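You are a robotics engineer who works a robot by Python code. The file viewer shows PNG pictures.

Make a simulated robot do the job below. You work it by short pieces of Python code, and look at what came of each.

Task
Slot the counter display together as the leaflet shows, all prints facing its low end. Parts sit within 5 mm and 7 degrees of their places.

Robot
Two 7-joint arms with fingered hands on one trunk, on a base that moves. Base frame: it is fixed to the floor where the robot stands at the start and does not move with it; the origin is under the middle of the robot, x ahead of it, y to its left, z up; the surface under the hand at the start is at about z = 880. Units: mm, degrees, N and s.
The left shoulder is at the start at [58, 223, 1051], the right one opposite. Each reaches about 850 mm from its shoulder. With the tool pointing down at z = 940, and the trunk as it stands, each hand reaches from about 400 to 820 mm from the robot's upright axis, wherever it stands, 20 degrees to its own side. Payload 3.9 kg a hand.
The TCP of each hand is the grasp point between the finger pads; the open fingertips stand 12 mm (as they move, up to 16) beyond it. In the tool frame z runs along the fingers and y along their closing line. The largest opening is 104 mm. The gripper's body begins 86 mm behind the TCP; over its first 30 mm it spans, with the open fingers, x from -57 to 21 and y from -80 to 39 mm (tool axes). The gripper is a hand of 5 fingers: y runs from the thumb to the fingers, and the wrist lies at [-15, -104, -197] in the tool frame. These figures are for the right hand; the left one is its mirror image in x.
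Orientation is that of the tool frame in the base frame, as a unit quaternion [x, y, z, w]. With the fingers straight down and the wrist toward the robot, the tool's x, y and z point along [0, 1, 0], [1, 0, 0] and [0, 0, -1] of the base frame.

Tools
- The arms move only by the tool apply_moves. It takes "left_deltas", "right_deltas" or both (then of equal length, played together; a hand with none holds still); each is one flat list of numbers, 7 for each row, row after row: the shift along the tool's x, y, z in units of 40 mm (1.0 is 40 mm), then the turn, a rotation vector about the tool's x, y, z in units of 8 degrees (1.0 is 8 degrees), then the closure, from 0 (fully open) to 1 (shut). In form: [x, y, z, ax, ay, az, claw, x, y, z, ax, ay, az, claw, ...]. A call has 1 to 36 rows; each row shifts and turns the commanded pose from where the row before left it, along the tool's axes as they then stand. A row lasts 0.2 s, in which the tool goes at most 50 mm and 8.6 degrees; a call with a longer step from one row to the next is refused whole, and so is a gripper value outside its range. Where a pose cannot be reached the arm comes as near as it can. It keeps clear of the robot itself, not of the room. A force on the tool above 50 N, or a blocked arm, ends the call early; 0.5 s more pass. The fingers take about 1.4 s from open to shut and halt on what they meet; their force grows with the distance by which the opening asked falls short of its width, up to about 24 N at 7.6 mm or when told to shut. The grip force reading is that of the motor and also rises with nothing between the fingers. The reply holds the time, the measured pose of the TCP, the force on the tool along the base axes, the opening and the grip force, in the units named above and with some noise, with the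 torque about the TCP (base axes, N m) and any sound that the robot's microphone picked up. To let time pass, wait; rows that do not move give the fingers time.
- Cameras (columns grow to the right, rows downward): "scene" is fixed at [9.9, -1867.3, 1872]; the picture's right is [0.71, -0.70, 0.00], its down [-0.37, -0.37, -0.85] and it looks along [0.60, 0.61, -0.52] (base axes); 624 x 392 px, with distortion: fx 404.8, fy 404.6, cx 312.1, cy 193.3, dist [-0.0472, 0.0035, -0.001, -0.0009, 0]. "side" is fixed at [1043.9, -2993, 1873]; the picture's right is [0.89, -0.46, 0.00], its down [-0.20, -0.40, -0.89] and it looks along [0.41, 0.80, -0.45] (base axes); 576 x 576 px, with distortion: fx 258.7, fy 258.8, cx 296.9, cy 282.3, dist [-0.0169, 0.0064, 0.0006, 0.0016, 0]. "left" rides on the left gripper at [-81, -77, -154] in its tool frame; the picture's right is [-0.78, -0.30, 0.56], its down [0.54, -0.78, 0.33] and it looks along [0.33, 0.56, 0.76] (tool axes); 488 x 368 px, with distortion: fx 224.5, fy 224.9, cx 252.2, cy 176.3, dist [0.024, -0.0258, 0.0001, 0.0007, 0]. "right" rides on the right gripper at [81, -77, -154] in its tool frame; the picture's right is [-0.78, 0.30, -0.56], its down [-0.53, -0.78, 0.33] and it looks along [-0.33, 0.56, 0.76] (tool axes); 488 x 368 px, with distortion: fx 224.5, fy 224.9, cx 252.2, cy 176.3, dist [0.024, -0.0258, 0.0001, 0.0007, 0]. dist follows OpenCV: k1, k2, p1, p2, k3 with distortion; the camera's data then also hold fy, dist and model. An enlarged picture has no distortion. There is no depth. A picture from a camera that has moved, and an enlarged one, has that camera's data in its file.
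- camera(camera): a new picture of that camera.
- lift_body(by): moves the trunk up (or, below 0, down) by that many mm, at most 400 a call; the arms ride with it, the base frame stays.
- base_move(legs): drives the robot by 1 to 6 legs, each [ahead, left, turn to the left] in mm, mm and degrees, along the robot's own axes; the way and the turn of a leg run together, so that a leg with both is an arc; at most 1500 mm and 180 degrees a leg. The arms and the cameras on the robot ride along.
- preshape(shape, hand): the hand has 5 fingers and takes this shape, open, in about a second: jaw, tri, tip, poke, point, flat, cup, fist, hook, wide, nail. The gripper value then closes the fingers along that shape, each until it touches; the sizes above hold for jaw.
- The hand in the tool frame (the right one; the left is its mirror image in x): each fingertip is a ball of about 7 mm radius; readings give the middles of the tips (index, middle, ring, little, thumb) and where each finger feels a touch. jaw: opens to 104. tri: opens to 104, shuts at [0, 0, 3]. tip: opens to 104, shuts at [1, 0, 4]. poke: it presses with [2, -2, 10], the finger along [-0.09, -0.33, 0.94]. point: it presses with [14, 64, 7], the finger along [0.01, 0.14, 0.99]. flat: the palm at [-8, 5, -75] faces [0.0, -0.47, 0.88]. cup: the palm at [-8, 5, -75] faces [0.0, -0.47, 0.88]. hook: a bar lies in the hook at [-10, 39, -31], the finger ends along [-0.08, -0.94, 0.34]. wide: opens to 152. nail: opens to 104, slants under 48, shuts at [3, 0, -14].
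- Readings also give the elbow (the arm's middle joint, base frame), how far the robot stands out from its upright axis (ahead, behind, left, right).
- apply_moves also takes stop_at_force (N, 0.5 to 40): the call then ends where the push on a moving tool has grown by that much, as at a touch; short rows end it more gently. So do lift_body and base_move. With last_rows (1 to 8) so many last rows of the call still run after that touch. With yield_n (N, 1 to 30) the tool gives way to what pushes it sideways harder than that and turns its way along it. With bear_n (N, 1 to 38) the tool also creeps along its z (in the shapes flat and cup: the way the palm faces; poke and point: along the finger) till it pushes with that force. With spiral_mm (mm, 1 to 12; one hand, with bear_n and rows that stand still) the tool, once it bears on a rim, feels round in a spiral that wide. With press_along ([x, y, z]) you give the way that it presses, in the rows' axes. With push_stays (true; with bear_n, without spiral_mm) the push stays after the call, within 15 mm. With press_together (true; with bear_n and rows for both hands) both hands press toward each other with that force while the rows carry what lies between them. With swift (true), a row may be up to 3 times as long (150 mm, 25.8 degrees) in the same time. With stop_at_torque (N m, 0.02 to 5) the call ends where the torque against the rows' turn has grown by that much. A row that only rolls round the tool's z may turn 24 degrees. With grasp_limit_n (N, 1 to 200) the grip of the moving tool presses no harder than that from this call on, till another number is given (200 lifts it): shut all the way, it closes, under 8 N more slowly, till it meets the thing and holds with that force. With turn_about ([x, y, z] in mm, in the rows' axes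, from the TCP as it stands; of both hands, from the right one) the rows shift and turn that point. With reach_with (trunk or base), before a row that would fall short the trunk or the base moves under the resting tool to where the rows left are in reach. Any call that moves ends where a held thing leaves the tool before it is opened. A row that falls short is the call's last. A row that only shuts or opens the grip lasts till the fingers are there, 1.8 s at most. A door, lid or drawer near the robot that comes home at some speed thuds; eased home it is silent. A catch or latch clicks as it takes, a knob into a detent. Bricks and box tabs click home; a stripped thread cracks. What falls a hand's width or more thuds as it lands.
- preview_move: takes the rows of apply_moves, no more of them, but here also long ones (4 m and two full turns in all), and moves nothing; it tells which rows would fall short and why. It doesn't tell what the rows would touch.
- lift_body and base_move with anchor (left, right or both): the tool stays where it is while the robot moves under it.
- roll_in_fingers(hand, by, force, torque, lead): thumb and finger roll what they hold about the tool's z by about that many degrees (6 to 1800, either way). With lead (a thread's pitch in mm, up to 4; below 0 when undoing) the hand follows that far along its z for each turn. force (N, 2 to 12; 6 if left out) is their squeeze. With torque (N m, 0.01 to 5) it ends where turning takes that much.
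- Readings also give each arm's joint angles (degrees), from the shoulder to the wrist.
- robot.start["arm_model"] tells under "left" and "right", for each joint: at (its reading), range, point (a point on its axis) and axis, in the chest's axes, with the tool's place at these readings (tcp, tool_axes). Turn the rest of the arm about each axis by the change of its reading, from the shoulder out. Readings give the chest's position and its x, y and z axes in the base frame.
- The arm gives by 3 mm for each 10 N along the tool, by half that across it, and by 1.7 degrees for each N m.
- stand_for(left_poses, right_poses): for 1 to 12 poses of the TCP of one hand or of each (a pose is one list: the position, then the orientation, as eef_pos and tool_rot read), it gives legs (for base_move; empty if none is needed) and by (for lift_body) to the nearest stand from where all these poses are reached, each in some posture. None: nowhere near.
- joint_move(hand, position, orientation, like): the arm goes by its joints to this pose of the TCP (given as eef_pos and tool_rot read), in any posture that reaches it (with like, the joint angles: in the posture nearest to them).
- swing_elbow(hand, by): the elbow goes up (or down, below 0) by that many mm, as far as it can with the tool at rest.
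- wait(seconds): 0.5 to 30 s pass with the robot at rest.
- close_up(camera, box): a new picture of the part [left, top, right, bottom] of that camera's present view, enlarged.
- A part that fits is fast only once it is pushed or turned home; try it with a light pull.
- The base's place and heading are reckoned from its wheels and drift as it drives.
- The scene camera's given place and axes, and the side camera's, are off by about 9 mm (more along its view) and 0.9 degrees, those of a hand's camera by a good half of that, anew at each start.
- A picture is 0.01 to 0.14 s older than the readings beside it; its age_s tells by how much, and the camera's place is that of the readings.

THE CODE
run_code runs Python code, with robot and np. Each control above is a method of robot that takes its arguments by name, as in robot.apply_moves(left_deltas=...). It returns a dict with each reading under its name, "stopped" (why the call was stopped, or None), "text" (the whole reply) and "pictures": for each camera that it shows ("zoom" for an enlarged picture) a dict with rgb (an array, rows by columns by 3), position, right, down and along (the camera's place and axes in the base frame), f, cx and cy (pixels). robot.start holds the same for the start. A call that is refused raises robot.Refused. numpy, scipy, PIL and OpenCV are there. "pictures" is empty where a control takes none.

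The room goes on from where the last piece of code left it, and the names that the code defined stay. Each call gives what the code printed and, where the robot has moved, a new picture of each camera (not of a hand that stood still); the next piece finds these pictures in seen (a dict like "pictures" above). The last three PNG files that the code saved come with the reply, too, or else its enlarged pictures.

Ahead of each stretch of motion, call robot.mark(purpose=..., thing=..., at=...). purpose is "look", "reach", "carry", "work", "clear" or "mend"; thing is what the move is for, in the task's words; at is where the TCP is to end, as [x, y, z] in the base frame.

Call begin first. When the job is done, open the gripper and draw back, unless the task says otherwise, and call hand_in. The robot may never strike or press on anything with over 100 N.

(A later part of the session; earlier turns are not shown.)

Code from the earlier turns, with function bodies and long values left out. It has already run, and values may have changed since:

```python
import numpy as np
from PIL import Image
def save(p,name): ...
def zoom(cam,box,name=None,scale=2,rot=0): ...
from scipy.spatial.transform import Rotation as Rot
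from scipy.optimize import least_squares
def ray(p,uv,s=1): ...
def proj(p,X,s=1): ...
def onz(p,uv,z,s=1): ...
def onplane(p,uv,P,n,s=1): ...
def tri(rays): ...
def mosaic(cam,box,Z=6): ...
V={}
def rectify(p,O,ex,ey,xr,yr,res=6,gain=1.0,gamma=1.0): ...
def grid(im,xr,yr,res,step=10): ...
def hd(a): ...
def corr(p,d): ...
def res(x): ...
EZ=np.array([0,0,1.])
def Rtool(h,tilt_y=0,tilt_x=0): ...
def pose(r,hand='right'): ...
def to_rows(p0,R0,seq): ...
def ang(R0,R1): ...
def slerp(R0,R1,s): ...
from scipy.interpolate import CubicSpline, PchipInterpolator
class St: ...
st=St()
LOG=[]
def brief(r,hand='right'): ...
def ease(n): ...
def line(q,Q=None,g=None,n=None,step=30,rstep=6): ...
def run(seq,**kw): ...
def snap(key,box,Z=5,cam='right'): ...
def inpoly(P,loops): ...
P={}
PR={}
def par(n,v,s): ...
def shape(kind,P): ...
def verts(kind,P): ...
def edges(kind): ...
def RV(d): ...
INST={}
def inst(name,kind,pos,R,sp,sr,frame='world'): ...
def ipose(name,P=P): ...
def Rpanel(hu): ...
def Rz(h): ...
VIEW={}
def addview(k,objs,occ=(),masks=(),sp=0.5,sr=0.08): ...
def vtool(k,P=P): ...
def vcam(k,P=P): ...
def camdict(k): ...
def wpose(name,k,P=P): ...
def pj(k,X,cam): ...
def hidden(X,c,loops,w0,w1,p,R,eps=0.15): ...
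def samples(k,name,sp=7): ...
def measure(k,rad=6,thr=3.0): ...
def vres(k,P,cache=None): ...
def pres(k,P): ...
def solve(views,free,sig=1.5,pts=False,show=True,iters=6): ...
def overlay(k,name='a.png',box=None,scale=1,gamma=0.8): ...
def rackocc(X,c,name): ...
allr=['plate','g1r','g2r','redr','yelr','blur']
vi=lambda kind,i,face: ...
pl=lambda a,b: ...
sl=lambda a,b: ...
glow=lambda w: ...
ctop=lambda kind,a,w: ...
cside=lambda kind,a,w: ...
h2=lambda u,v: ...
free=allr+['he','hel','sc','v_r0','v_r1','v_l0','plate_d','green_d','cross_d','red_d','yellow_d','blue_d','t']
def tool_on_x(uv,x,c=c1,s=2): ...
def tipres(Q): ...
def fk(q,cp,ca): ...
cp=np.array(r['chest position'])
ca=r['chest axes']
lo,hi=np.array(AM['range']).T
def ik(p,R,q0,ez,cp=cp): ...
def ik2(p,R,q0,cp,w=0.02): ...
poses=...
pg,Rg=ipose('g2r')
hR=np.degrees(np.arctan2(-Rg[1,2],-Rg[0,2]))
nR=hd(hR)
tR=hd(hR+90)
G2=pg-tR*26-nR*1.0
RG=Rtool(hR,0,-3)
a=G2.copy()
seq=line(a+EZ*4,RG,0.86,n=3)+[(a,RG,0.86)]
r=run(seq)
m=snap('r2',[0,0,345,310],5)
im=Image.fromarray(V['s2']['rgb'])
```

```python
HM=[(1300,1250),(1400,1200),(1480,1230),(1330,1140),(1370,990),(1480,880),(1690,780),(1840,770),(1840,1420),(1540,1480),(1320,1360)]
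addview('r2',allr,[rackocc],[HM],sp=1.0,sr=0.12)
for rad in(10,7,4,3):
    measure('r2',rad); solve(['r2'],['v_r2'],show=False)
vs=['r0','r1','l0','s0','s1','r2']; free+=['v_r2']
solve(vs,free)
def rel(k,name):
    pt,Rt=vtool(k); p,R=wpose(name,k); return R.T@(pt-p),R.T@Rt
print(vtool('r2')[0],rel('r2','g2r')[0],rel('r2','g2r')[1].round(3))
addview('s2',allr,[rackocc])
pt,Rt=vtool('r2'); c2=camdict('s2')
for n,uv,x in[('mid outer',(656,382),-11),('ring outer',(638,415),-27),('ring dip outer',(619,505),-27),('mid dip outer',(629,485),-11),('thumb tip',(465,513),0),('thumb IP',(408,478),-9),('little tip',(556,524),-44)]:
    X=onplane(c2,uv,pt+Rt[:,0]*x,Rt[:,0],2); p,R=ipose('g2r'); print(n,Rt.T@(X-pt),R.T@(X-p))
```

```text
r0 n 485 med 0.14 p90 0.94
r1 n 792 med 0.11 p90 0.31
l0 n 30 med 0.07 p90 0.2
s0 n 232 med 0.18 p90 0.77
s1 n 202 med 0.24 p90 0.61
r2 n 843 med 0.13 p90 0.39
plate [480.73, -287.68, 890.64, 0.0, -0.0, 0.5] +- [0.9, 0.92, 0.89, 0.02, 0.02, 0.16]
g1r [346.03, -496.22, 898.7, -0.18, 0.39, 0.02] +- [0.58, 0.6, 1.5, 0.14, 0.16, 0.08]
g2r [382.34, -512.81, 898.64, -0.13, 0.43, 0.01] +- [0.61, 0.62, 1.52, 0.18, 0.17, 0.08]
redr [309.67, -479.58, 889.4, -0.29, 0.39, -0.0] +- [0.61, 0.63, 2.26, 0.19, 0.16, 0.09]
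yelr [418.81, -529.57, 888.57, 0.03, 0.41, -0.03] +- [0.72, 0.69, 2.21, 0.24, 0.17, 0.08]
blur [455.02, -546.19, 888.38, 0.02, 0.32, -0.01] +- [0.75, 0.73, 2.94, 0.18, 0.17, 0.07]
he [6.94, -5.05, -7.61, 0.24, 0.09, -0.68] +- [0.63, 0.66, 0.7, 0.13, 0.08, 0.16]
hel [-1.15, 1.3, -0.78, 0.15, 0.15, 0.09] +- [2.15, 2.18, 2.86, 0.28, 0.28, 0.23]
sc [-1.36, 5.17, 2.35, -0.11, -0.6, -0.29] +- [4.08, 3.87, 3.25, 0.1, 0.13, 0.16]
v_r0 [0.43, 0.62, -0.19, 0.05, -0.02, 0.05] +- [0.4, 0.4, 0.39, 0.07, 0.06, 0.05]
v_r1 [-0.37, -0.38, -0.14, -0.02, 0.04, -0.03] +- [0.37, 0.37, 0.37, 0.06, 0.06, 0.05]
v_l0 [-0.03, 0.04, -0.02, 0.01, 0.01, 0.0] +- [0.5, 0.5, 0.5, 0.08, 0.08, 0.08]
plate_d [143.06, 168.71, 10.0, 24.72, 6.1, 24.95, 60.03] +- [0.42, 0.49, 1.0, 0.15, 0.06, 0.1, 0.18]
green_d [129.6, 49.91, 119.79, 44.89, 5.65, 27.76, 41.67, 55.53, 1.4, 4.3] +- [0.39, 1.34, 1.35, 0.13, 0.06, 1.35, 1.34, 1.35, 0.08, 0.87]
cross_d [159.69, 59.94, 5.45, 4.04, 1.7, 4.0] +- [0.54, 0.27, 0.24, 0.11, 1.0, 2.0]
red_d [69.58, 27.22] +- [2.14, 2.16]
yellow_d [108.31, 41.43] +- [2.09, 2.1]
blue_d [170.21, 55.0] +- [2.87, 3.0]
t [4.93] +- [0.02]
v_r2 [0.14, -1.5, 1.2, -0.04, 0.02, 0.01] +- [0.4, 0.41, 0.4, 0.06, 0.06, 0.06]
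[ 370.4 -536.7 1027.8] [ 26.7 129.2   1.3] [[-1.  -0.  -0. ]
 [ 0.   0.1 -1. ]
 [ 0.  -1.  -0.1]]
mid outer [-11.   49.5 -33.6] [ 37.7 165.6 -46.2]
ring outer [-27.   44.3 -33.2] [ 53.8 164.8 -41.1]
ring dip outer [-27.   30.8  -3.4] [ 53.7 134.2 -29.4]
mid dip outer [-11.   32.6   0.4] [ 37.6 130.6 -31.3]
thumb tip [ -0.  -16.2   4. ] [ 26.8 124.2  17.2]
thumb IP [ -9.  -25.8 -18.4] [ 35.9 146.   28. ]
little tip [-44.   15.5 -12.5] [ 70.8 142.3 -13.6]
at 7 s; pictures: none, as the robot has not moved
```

```python
def gorel(d,dR=None,g=None,**kw):
    Q=st.R if dR is None else RV(dR)@st.R
    lk={k:kw.pop(k) for k in('n','step','rstep') if k in kw}
    return run(line(st.p+np.array(d,float),Q,g,**lk),**kw)
def hold(g=None,n=1,**kw):
    return run([(st.p,st.R,st.g if g is None else g)]*n,**kw)
pt,Rt=vtool('r2'); p,R=ipose('g2r')
tgt=p+R@np.array([26,88.5,0.3]); d=tgt-pt; print(d)
r=run([(st.p+d*np.array([1,1,0.15]),st.R,st.g)]+[(st.p+d*np.array([1,1,s]),st.R,st.g) for s in(0.4,0.65,0.87,1)],stop_at_force=4)
print(r['right_fingertips'],[k for k in r if 'touch' in k])
if r['stopped'] is None:
    r=hold(1.0); print(r['text'])
```

```text
[  1.1   0.3 -40.7]
t 9.0 stopped None | p [ 370.7 -535.3  983.8] cmd [ 372.  -536.   985.3] dR [0.1, -0.59, 0.26] | F [0.5, 0.4, -0.4] T [0.02, 0.02, -0.02] | open 13.9 grip 0.0
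[[6.1, 14.4, 4.1], [-10.1, 12.6, 4.1], [-26.6, 16.0, 0.1], [-44.0, 16.7, -11.8], [0.5, -17.2, 3.2]] []
t 10.4 stopped None | p [ 371.5 -536.6  985.1] cmd [ 372.  -536.   985.3] dR [-0.02, -0.39, 0.25] | F [1.2, -3.0, 0.4] T [-0.07, 0.04, 0.01] | open 0.0 grip 24.2
clock: 10.4
left_eef_pos: [537.9, -4.6, 1266.5]
left_tool_rot: [0.707, 0.707, -0.001, 0.002]
left_wrist_force: [-0.6, -0.2, 0.4]
left_mean force: [0.03, -0.05, 0.27]
left_torque: [-0.02, 0.03, 0.01]
left_opening: 103.3
left_grasp_force: 0.1
left_shape: jaw
left_fingertips: [[-5.3, 57.9, 2.8], [11.1, 58.6, 4.3], [28.2, 59.9, -0.3], [42.6, 57.5, -18.9], [-0.2, -59.1, 2.0]]
left_joint angles: [97.2, 1.8, -46.8, 73.0, 44.2, -113.4, 49.0]
left_elbow: [341.7, 222.0, 1260.3]
right_eef_pos: [371.5, -536.6, 985.1]
right_tool_rot: [0.84, 0.542, 0.017, 0.024]
right_wrist_force: [1.2, -3.0, 0.4]
right_mean force: [0.54, -1.01, 0.25]
right_torque: [-0.07, 0.04, 0.01]
right_opening: 0.0
right_grasp_force: 24.2
right_shape: jaw
right_fingertips: [[13.5, 4.9, 4.0], [-10.1, 5.9, 3.0], [-26.8, 6.0, 0.5], [-42.0, 3.2, -12.5], [1.5, -8.5, 3.3]]
right_touch: [[13.3, 1.3, 4.8], [-9.7, 1.4, 2.8], [-26.7, 0.6, 0.8], [-37.2, 1.0, -11.8], [1.3, -3.9, 2.9]]
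right_joint angles: [-6.3, 50.6, 35.4, 115.7, 43.2, -87.7, 20.0]
right_elbow: [5.5, -482.9, 1009.9]
right joints allow a turn about the tool's z of: [50.0, -200.0]
trunk travel left (down, up): [-325.0, 66.0]
robot x, y, heading: [-1.8, 0.8, -0.1]
stands out: [614.0, 352.0, 290.0, 601.0]
chest position: [-25.4, -3.5, 1209.6]
chest axes: [[0.9998, -0.0001, -0.0185], [0.0002, 1.0, 0.003], [0.0185, -0.003, 0.9998]]
at 10 s; pictures: scene, right, side
```

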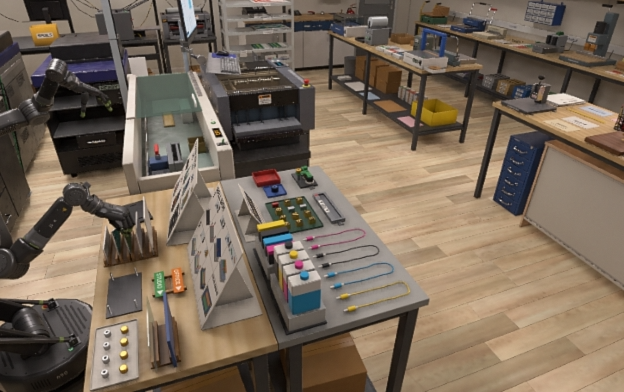

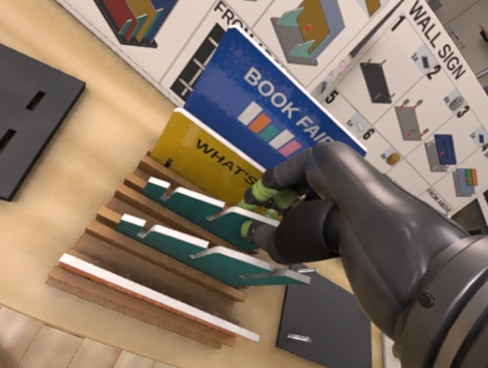

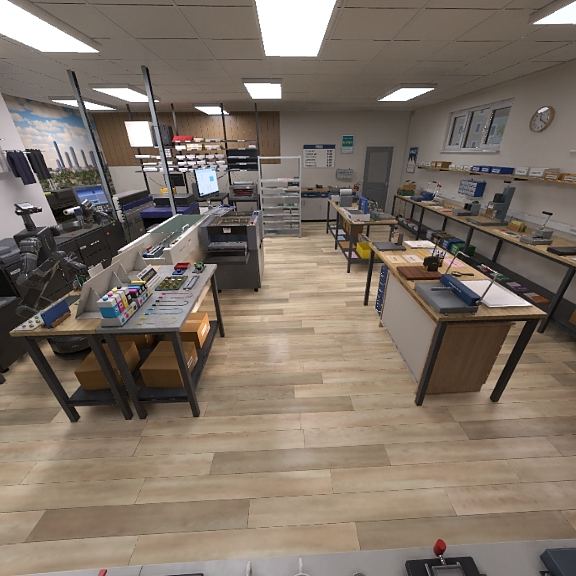

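```python
m=snap('r3',[0,100,345,345],5)
V['s3']=mosaic('scene',[80,180,170,270],6)
im=Image.fromarray(V['s3']['rgb']); im.resize((im.width*2,im.height*2),Image.LANCZOS).save('b.png')
def handmask(k):
    # mask drawn once in the r1 mosaic's pixels, carried to any view of the same camera
    a=np.array(HM,float); m1=V['r1']; m=V[k]
    return np.c_[(a[:,0]-m1['cx'])/m1['f']*m['f']+m['cx'],(a[:,1]-m1['cy'])/m1['f']*m['f']+m['cy']]
p,R=ipose('g2r'); inst('g2x','green',p,R,5,5)
addview('r3',['plate','g1r','redr','yelr','blur','g2x'],[lambda X,c,n:(X[:,2]<916)&(n!='plate')],[handmask('r3')],sp=1.2,sr=0.12)
def fitview(k,fr,rads=(10,7,4,3),show=True):
    for rad in rads:
        measure(k,rad); solve([k],fr,show=show and rad==rads[-1])
fitview('r3',['v_r3','g2x'])
print(rel('r3','g2x')[0],rel('r3','g2x')[1].round(3))
overlay('r3','a.png')
```

```text
r3 n 711 med 0.24 p90 1.01
v_r3 [-0.33, -1.38, 0.79, -0.03, 0.11, 0.1] +- [0.02, 0.03, 0.04, 0.02, 0.03, 0.01]
g2x [380.38, -509.41, 902.56, -1.79, -0.53, -3.11] +- [0.3, 0.39, 0.7, 0.33, 0.28, 0.49]
[24.6 83.9  1. ] [[-1.  -0.   0.1]
 [-0.1  0.1 -1. ]
 [ 0.  -1.  -0.1]]
at 10 s; pictures: b.png, a.png
```

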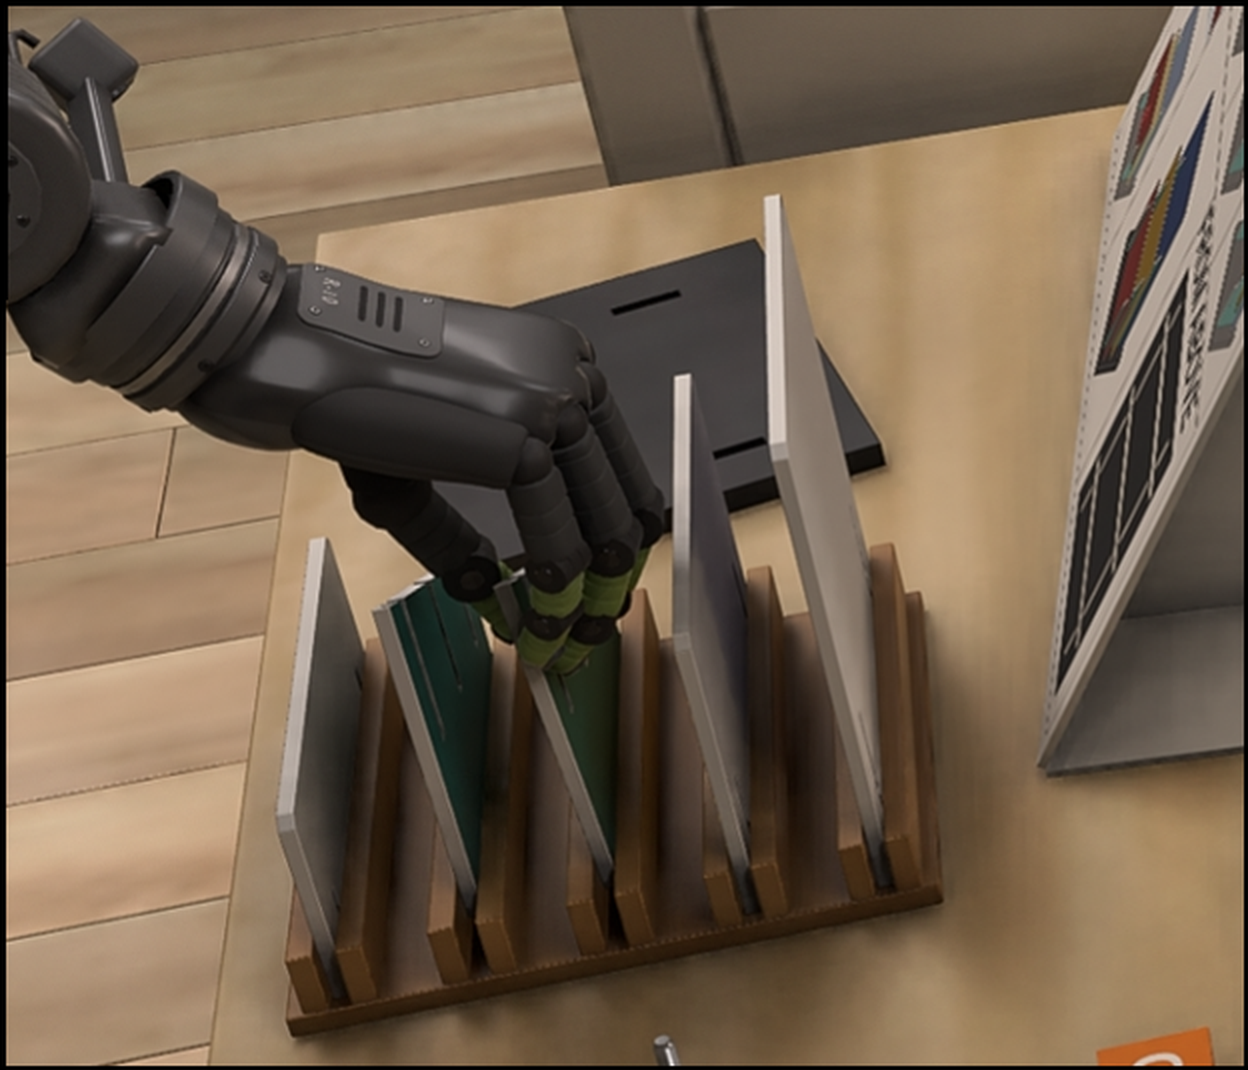

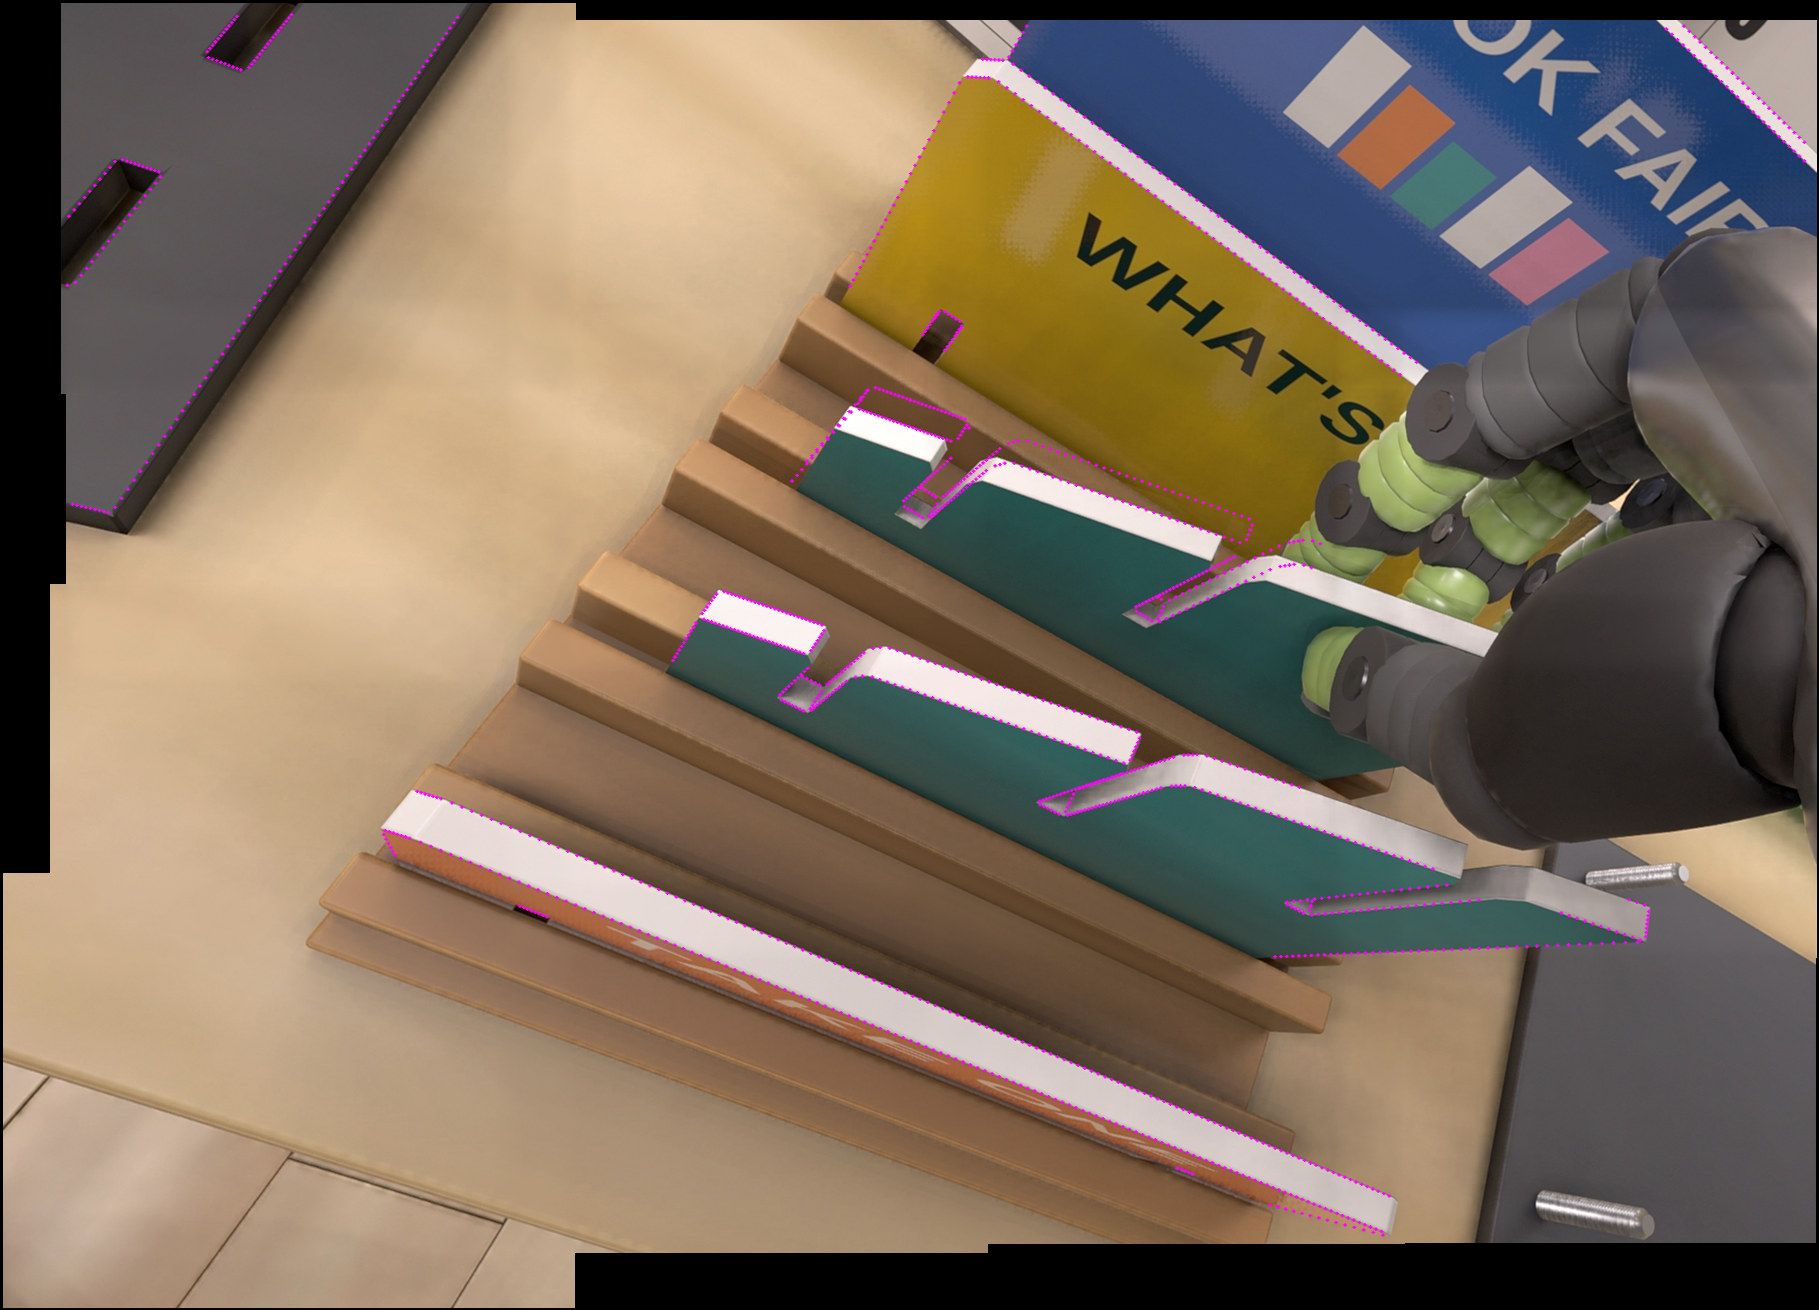

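```python
gv=lambda i,face:(lambda P:verts('green',P)[i+34*face])
P['g2x']=PR['g2x'][0].copy()
VIEW['r3']['pts']=[('g2x',gv(33,1),(836,428)),('g2x',gv(33,0),(851,407)),('g2x',gv(29,1),(921,528)),('g2x',gv(23,1),(1146,627)),('g2x',gv(26,1),(1211,560)),('g2x',gv(26,0),(1222,537))]
solve(['r3'],['g2x'],pts=True)
fitview('r3',['v_r3','g2x'],(5,4,3))
def eul(R): return np.degrees(Rot.from_matrix(R).as_rotvec()).round(2)
NOM=np.array([[-1,0,0],[0,0,-1],[0,-1,0.]])  # panel axes in the tool frame when square
a,b=rel('r3','g2x'); print('tcp in panel',a,'panel turn in tool',eul(b.T@NOM.T))
addview('s3',allr,[rackocc])
pt,Rt=vtool('r3'); c2=camdict('s3')
for n,uv,x in[('mid outer',(664,512),-11),('ring outer',(640,535),-27),('ring dip outer',(614,635),-27),('mid dip outer',(629,610),-11),('knuckle',(597,355),-8)]:
    X=onplane(c2,uv,pt+Rt[:,0]*x,Rt[:,0],2); p,R=ipose('g2x'); print(n,Rt.T@(X-pt),R.T@(X-p))
```

```text
r3 n 12 med 0.46 p90 0.83
g2x [382.99, -513.12, 897.87, 3.11, 0.12, 0.13] +- [0.56, 0.36, 0.86, 0.4, 0.32, 0.41]
r3 n 793 med 0.19 p90 0.72
v_r3 [-0.33, -1.38, 0.79, -0.03, 0.11, 0.1] +- [0.02, 0.03, 0.04, 0.02, 0.03, 0.01]
g2x [382.46, -512.74, 898.73, 2.98, -0.03, 0.26] +- [0.17, 0.16, 0.38, 0.17, 0.11, 0.19]
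tcp in panel [27.3 86.1 -2.6] panel turn in tool [ 0.4 -0.3  0.2]
mid outer [-11.   42.6 -29.8] [ 38.4 116.2 -45. ]
ring outer [-27.   36.7 -33.7] [ 54.4 119.9 -39.1]
ring dip outer [-27.   20.1  -0.1] [ 54.3  86.2 -22.8]
mid dip outer [-11.   23.7   2.6] [ 38.3  83.6 -26.3]
knuckle [ -8.   38.8 -88.3] [ 35.7 174.7 -40.8]
at 10 s; pictures: none, as the robot has not moved
```

```python
def totool(name,k,new,sp=3,sr=3):
    pt,Rt=vtool(k); p,R=wpose(name,k); inst(new,INST[name][0],Rt.T@(p-pt),Rt.T@R,sp,sr,'tool')
totool('g2x','r3','g2h')
def plate_frame():
    p,R=ipose('plate'); return p,R,np.degrees(np.arctan2(R[1,0],R[0,0]))
def tool_for(held,pw,Rw):
    p,R=ipose(held); Rt=Rw@R.T; return pw-Rt@p,Rt
pp,Rp,hP=plate_frame(); print(pp,hP)
slotL=pp+Rp@np.array([0,60,0]); slotR=pp+Rp@np.array([0,-60,0])
pL,RL=tool_for('g2h',slotL,Rpanel(hP)); print(pL,RL.round(2))
def spline(way,Rs,fr,n=None,step=30,rstep=6.5,g=None):
    # way: points from the present one on; Rs, fr: rotations at fractions of the way
    W=np.array(way,float); s=np.r_[0,np.cumsum(np.linalg.norm(np.diff(W,axis=0),axis=1))]; L=s[-1]; s/=L
    f=PchipInterpolator(s,W); t=np.linspace(0,1,801); X=f(t)
    def Rat(x):
        i=min(np.searchsorted(fr,x,side='right')-1,len(fr)-2); return slerp(Rs[i],Rs[i+1],(x-fr[i])/(fr[i+1]-fr[i]))
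    RR=[Rat(x) for x in t]
    c=np.r_[0,np.cumsum([np.hypot(np.linalg.norm(X[i+1]-X[i])/step,ang(RR[i],RR[i+1])/rstep) for i in range(800)])]
    if n is None: n=int(np.ceil(c[-1]))+1
    sp=np.ones(n); 
    if n>4: sp[0]=0.45; sp[1]=0.85; sp[-1]=0.35; sp[-2]=0.75
    cc=np.cumsum(sp)/sp.sum()*c[-1]; tt=np.interp(cc,c,t)
    gs=[st.g]*n if g is None else [float(np.interp(x,g[0],g[1])) for x in tt]
    return [(f(x),Rat(min(x,1.0)),gg) for x,gg in zip(tt,gs)]
up=ipose('g2x')[1][:,1]
hov=pL+EZ*27
way=[st.p,st.p+up*22,st.p+up*48+tR*12,st.p+up*60+tR*70,st.p+up*60+tR*150+nR*4,hov+EZ*22-hd(hP+90)*50-hd(hP)*12,hov]
seq=spline(way,[st.R,st.R,RL,RL],[0,0.33,0.97,1],step=26,rstep=7)
for q,Q,g in seq: print(q,round(np.degrees(np.arctan2(Q[1,1],Q[0,1]))))
print(robot.preview_move(right_deltas=to_rows(st.p,st.R,seq))['text'])
```

```text
[ 480.7 -287.7  890.6] -10.402911241564187
[ 518.9 -231.1  976.8] [[-1.   0.2 -0. ]
 [ 0.2  1.   0. ]
 [ 0.   0.  -1. ]]
[ 371.2 -535.9  996.8] -25
[ 371.7 -533.1 1018.3] -25
[ 377.3 -517.7 1036.6] -25
[ 387.2 -495.  1042.9] -25
[ 398.  -471.9 1045.3] -25
[ 407.8 -452.2 1045.3] -23
[ 414.1 -440.  1045.3] -17
[ 420.6 -427.9 1045.3] -11
[ 427.  -415.8 1045.3] -5
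[ 433.4 -403.6 1045.3] 0
[ 439.8 -391.5 1045.1] 6
[ 446.1 -379.3 1044.5] 12
[ 452.5 -367.2 1043.5] 18
[ 459. -355. 1042.] 24
[ 465.4 -342.9 1040.1] 29
[ 471.7 -330.8 1038. ] 35
[ 477.9 -318.8 1035.5] 41
[ 484.1 -306.8 1032.9] 47
[ 490.  -294.8 1030. ] 53
[ 495.8 -282.9 1027. ] 59
[ 501.4 -271.1 1023.7] 64
[ 506.6 -259.5 1018.9] 70
[ 511.7 -248.  1013.2] 76
[ 515.8 -238.4 1007.9] 80
[ 518.9 -231.1 1003.8] 80
every row is in reach
right fingertips at the last pose, as now bent (base frame): [[507.0, -223.0, 1000.0], [531.0, -226.0, 1001.0], [547.0, -229.0, 1003.0], [561.0, -234.0, 1016.0], [516.0, -237.0, 1001.0]]
at 10 s; pictures: scene, side
```

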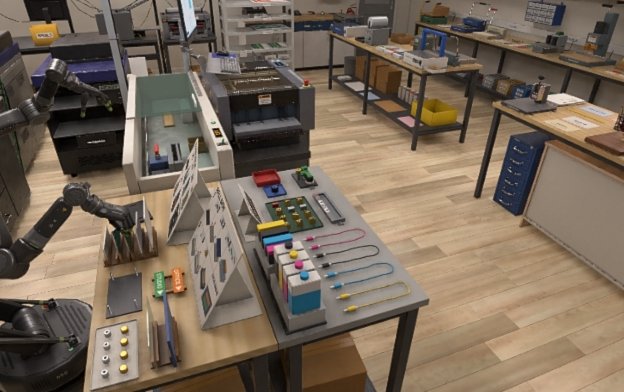

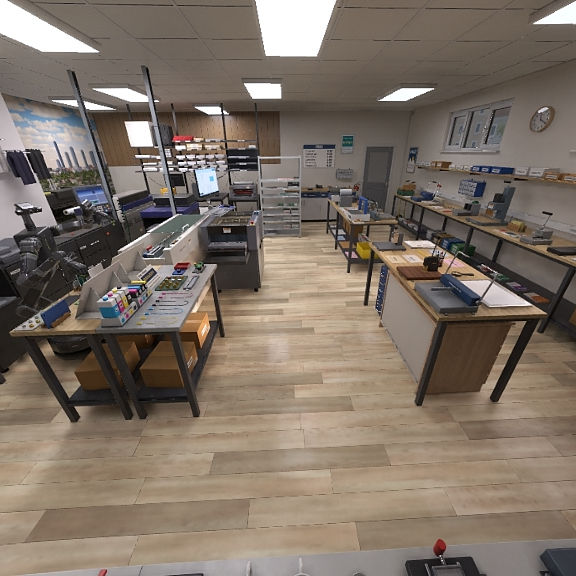

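```python
robot.mark(purpose='carry',thing='first green side panel',at=pL.tolist())
r=run(seq); print(r['right_joint angles'],r.get('right_touch'),r['right_fingertips'])
m=snap('r4',[40,60,345,345],6)
Image.fromarray(m['rgb']).save('a.png'); print(m['rgb'].shape)
```

```text
t 15.9 stopped None | p [ 520.1 -230.1 1003.4] cmd [ 518.9 -231.1 1003.8] dR [0.06, -0.17, 0.12] | F [0.0, 0.7, 0.1] T [-0.01, 0.03, 0.02] | open 0.0 grip 23.9
[55.8, 34.4, -26.4, 79.2, 81.8, -98.4, -51.8] None [[1.1, 8.7, 3.7], [-10.9, 2.1, 1.6], [-26.6, 0.5, -1.2], [-42.1, 4.1, -13.1], [0.9, 1.2, 0.5]]
(1757, 1873, 3)
at 16 s; pictures: scene, right, side, a.png
```

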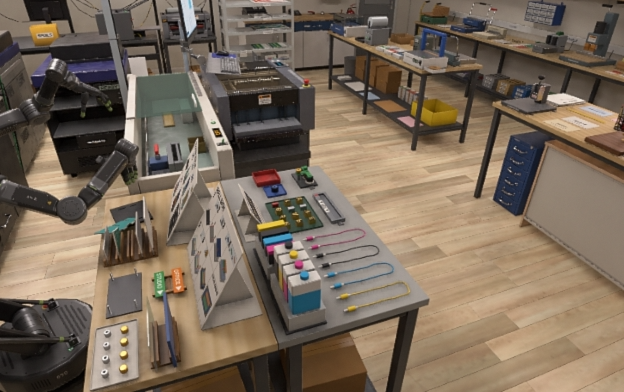

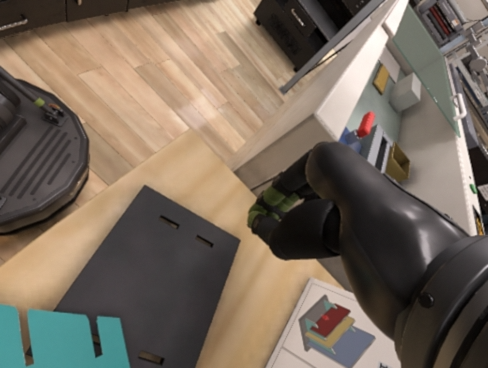

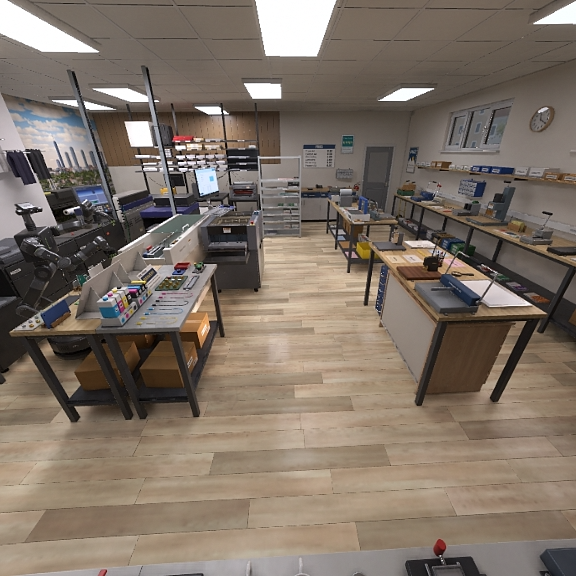

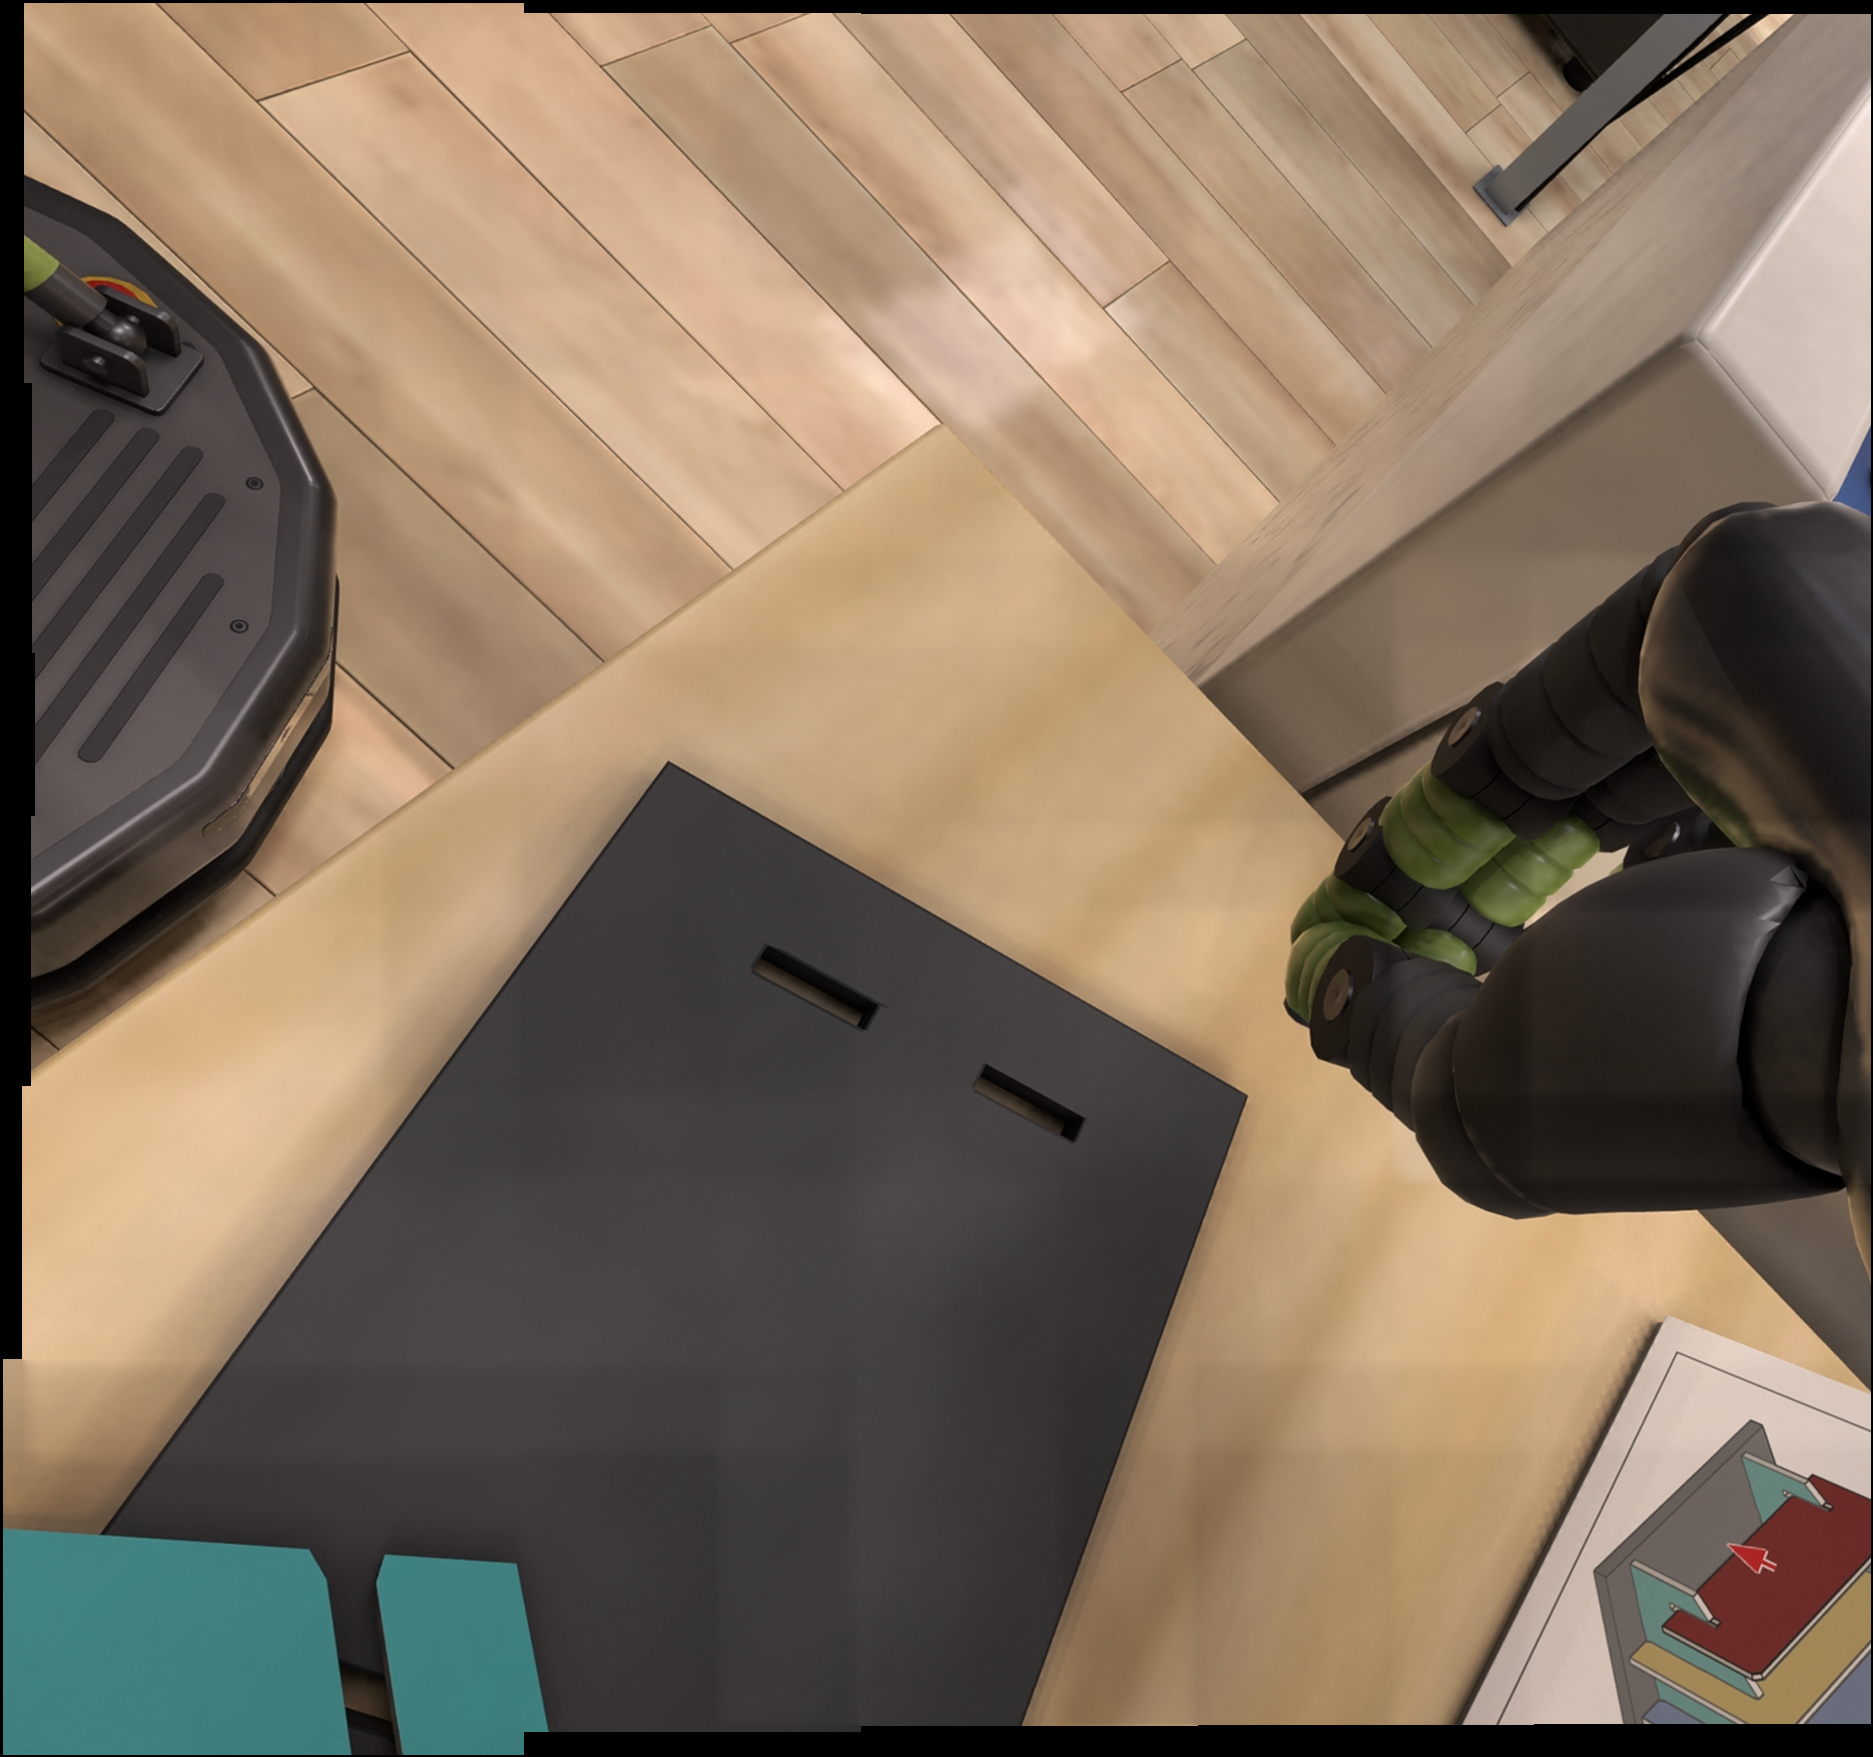

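```python
print(r['text'])
V['s4']=mosaic('scene',[80,170,175,275],6)
im=Image.fromarray(V['s4']['rgb']); im.resize((im.width*2,im.height*2),Image.LANCZOS).save('b.png')
m=snap('r4b',[0,160,260,368],6)
Image.fromarray(m['rgb']).save('a.png')
V['d4']=zoom('side',[45,265,115,320],'c.png',2)
```

```text
clock: 15.9
left_eef_pos: [537.8, -3.2, 1266.2]
left_tool_rot: [0.707, 0.708, -0.001, 0.002]
left_wrist_force: [0.3, -0.8, 0.6]
left_torque: [-0.02, -0.05, -0.02]
left_opening: 103.3
left_grasp_force: 0.1
left_shape: jaw
left_fingertips: [[-5.3, 57.9, 2.8], [11.1, 58.6, 4.3], [28.2, 59.9, -0.3], [42.6, 57.5, -18.9], [-0.2, -59.1, 2.0]]
left_joint angles: [97.3, 1.7, -46.8, 73.1, 44.2, -113.6, 49.2]
left_elbow: [336.6, 220.3, 1264.1]
right_eef_pos: [520.1, -230.1, 1003.4]
right_tool_rot: [0.088, 0.996, 0.004, -0.001]
right_wrist_force: [0.0, 0.7, 0.1]
right_torque: [-0.01, 0.03, 0.02]
right_opening: 0.0
right_grasp_force: 23.9
right_shape: jaw
right_fingertips: [[1.1, 8.7, 3.7], [-10.9, 2.1, 1.6], [-26.6, 0.5, -1.2], [-42.1, 4.1, -13.1], [0.9, 1.2, 0.5]]
right_joint angles: [55.8, 34.4, -26.4, 79.2, 81.8, -98.4, -51.8]
right_elbow: [251.9, -401.7, 1065.4]
right joints allow a turn about the tool's z of: [220.0, -110.0]
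trunk travel left (down, up): [-325.0, 66.0]
robot x, y, heading: [-1.8, 0.8, -0.1]
stands out: [614.0, 351.0, 291.0, 477.0]
chest position: [-22.8, -2.6, 1209.5]
chest axes: [[0.9998, 0.0, -0.0196], [0.0, 1.0, 0.0013], [0.0196, -0.0013, 0.9998]]
at 16 s; pictures: b.png, a.png, c.png
```

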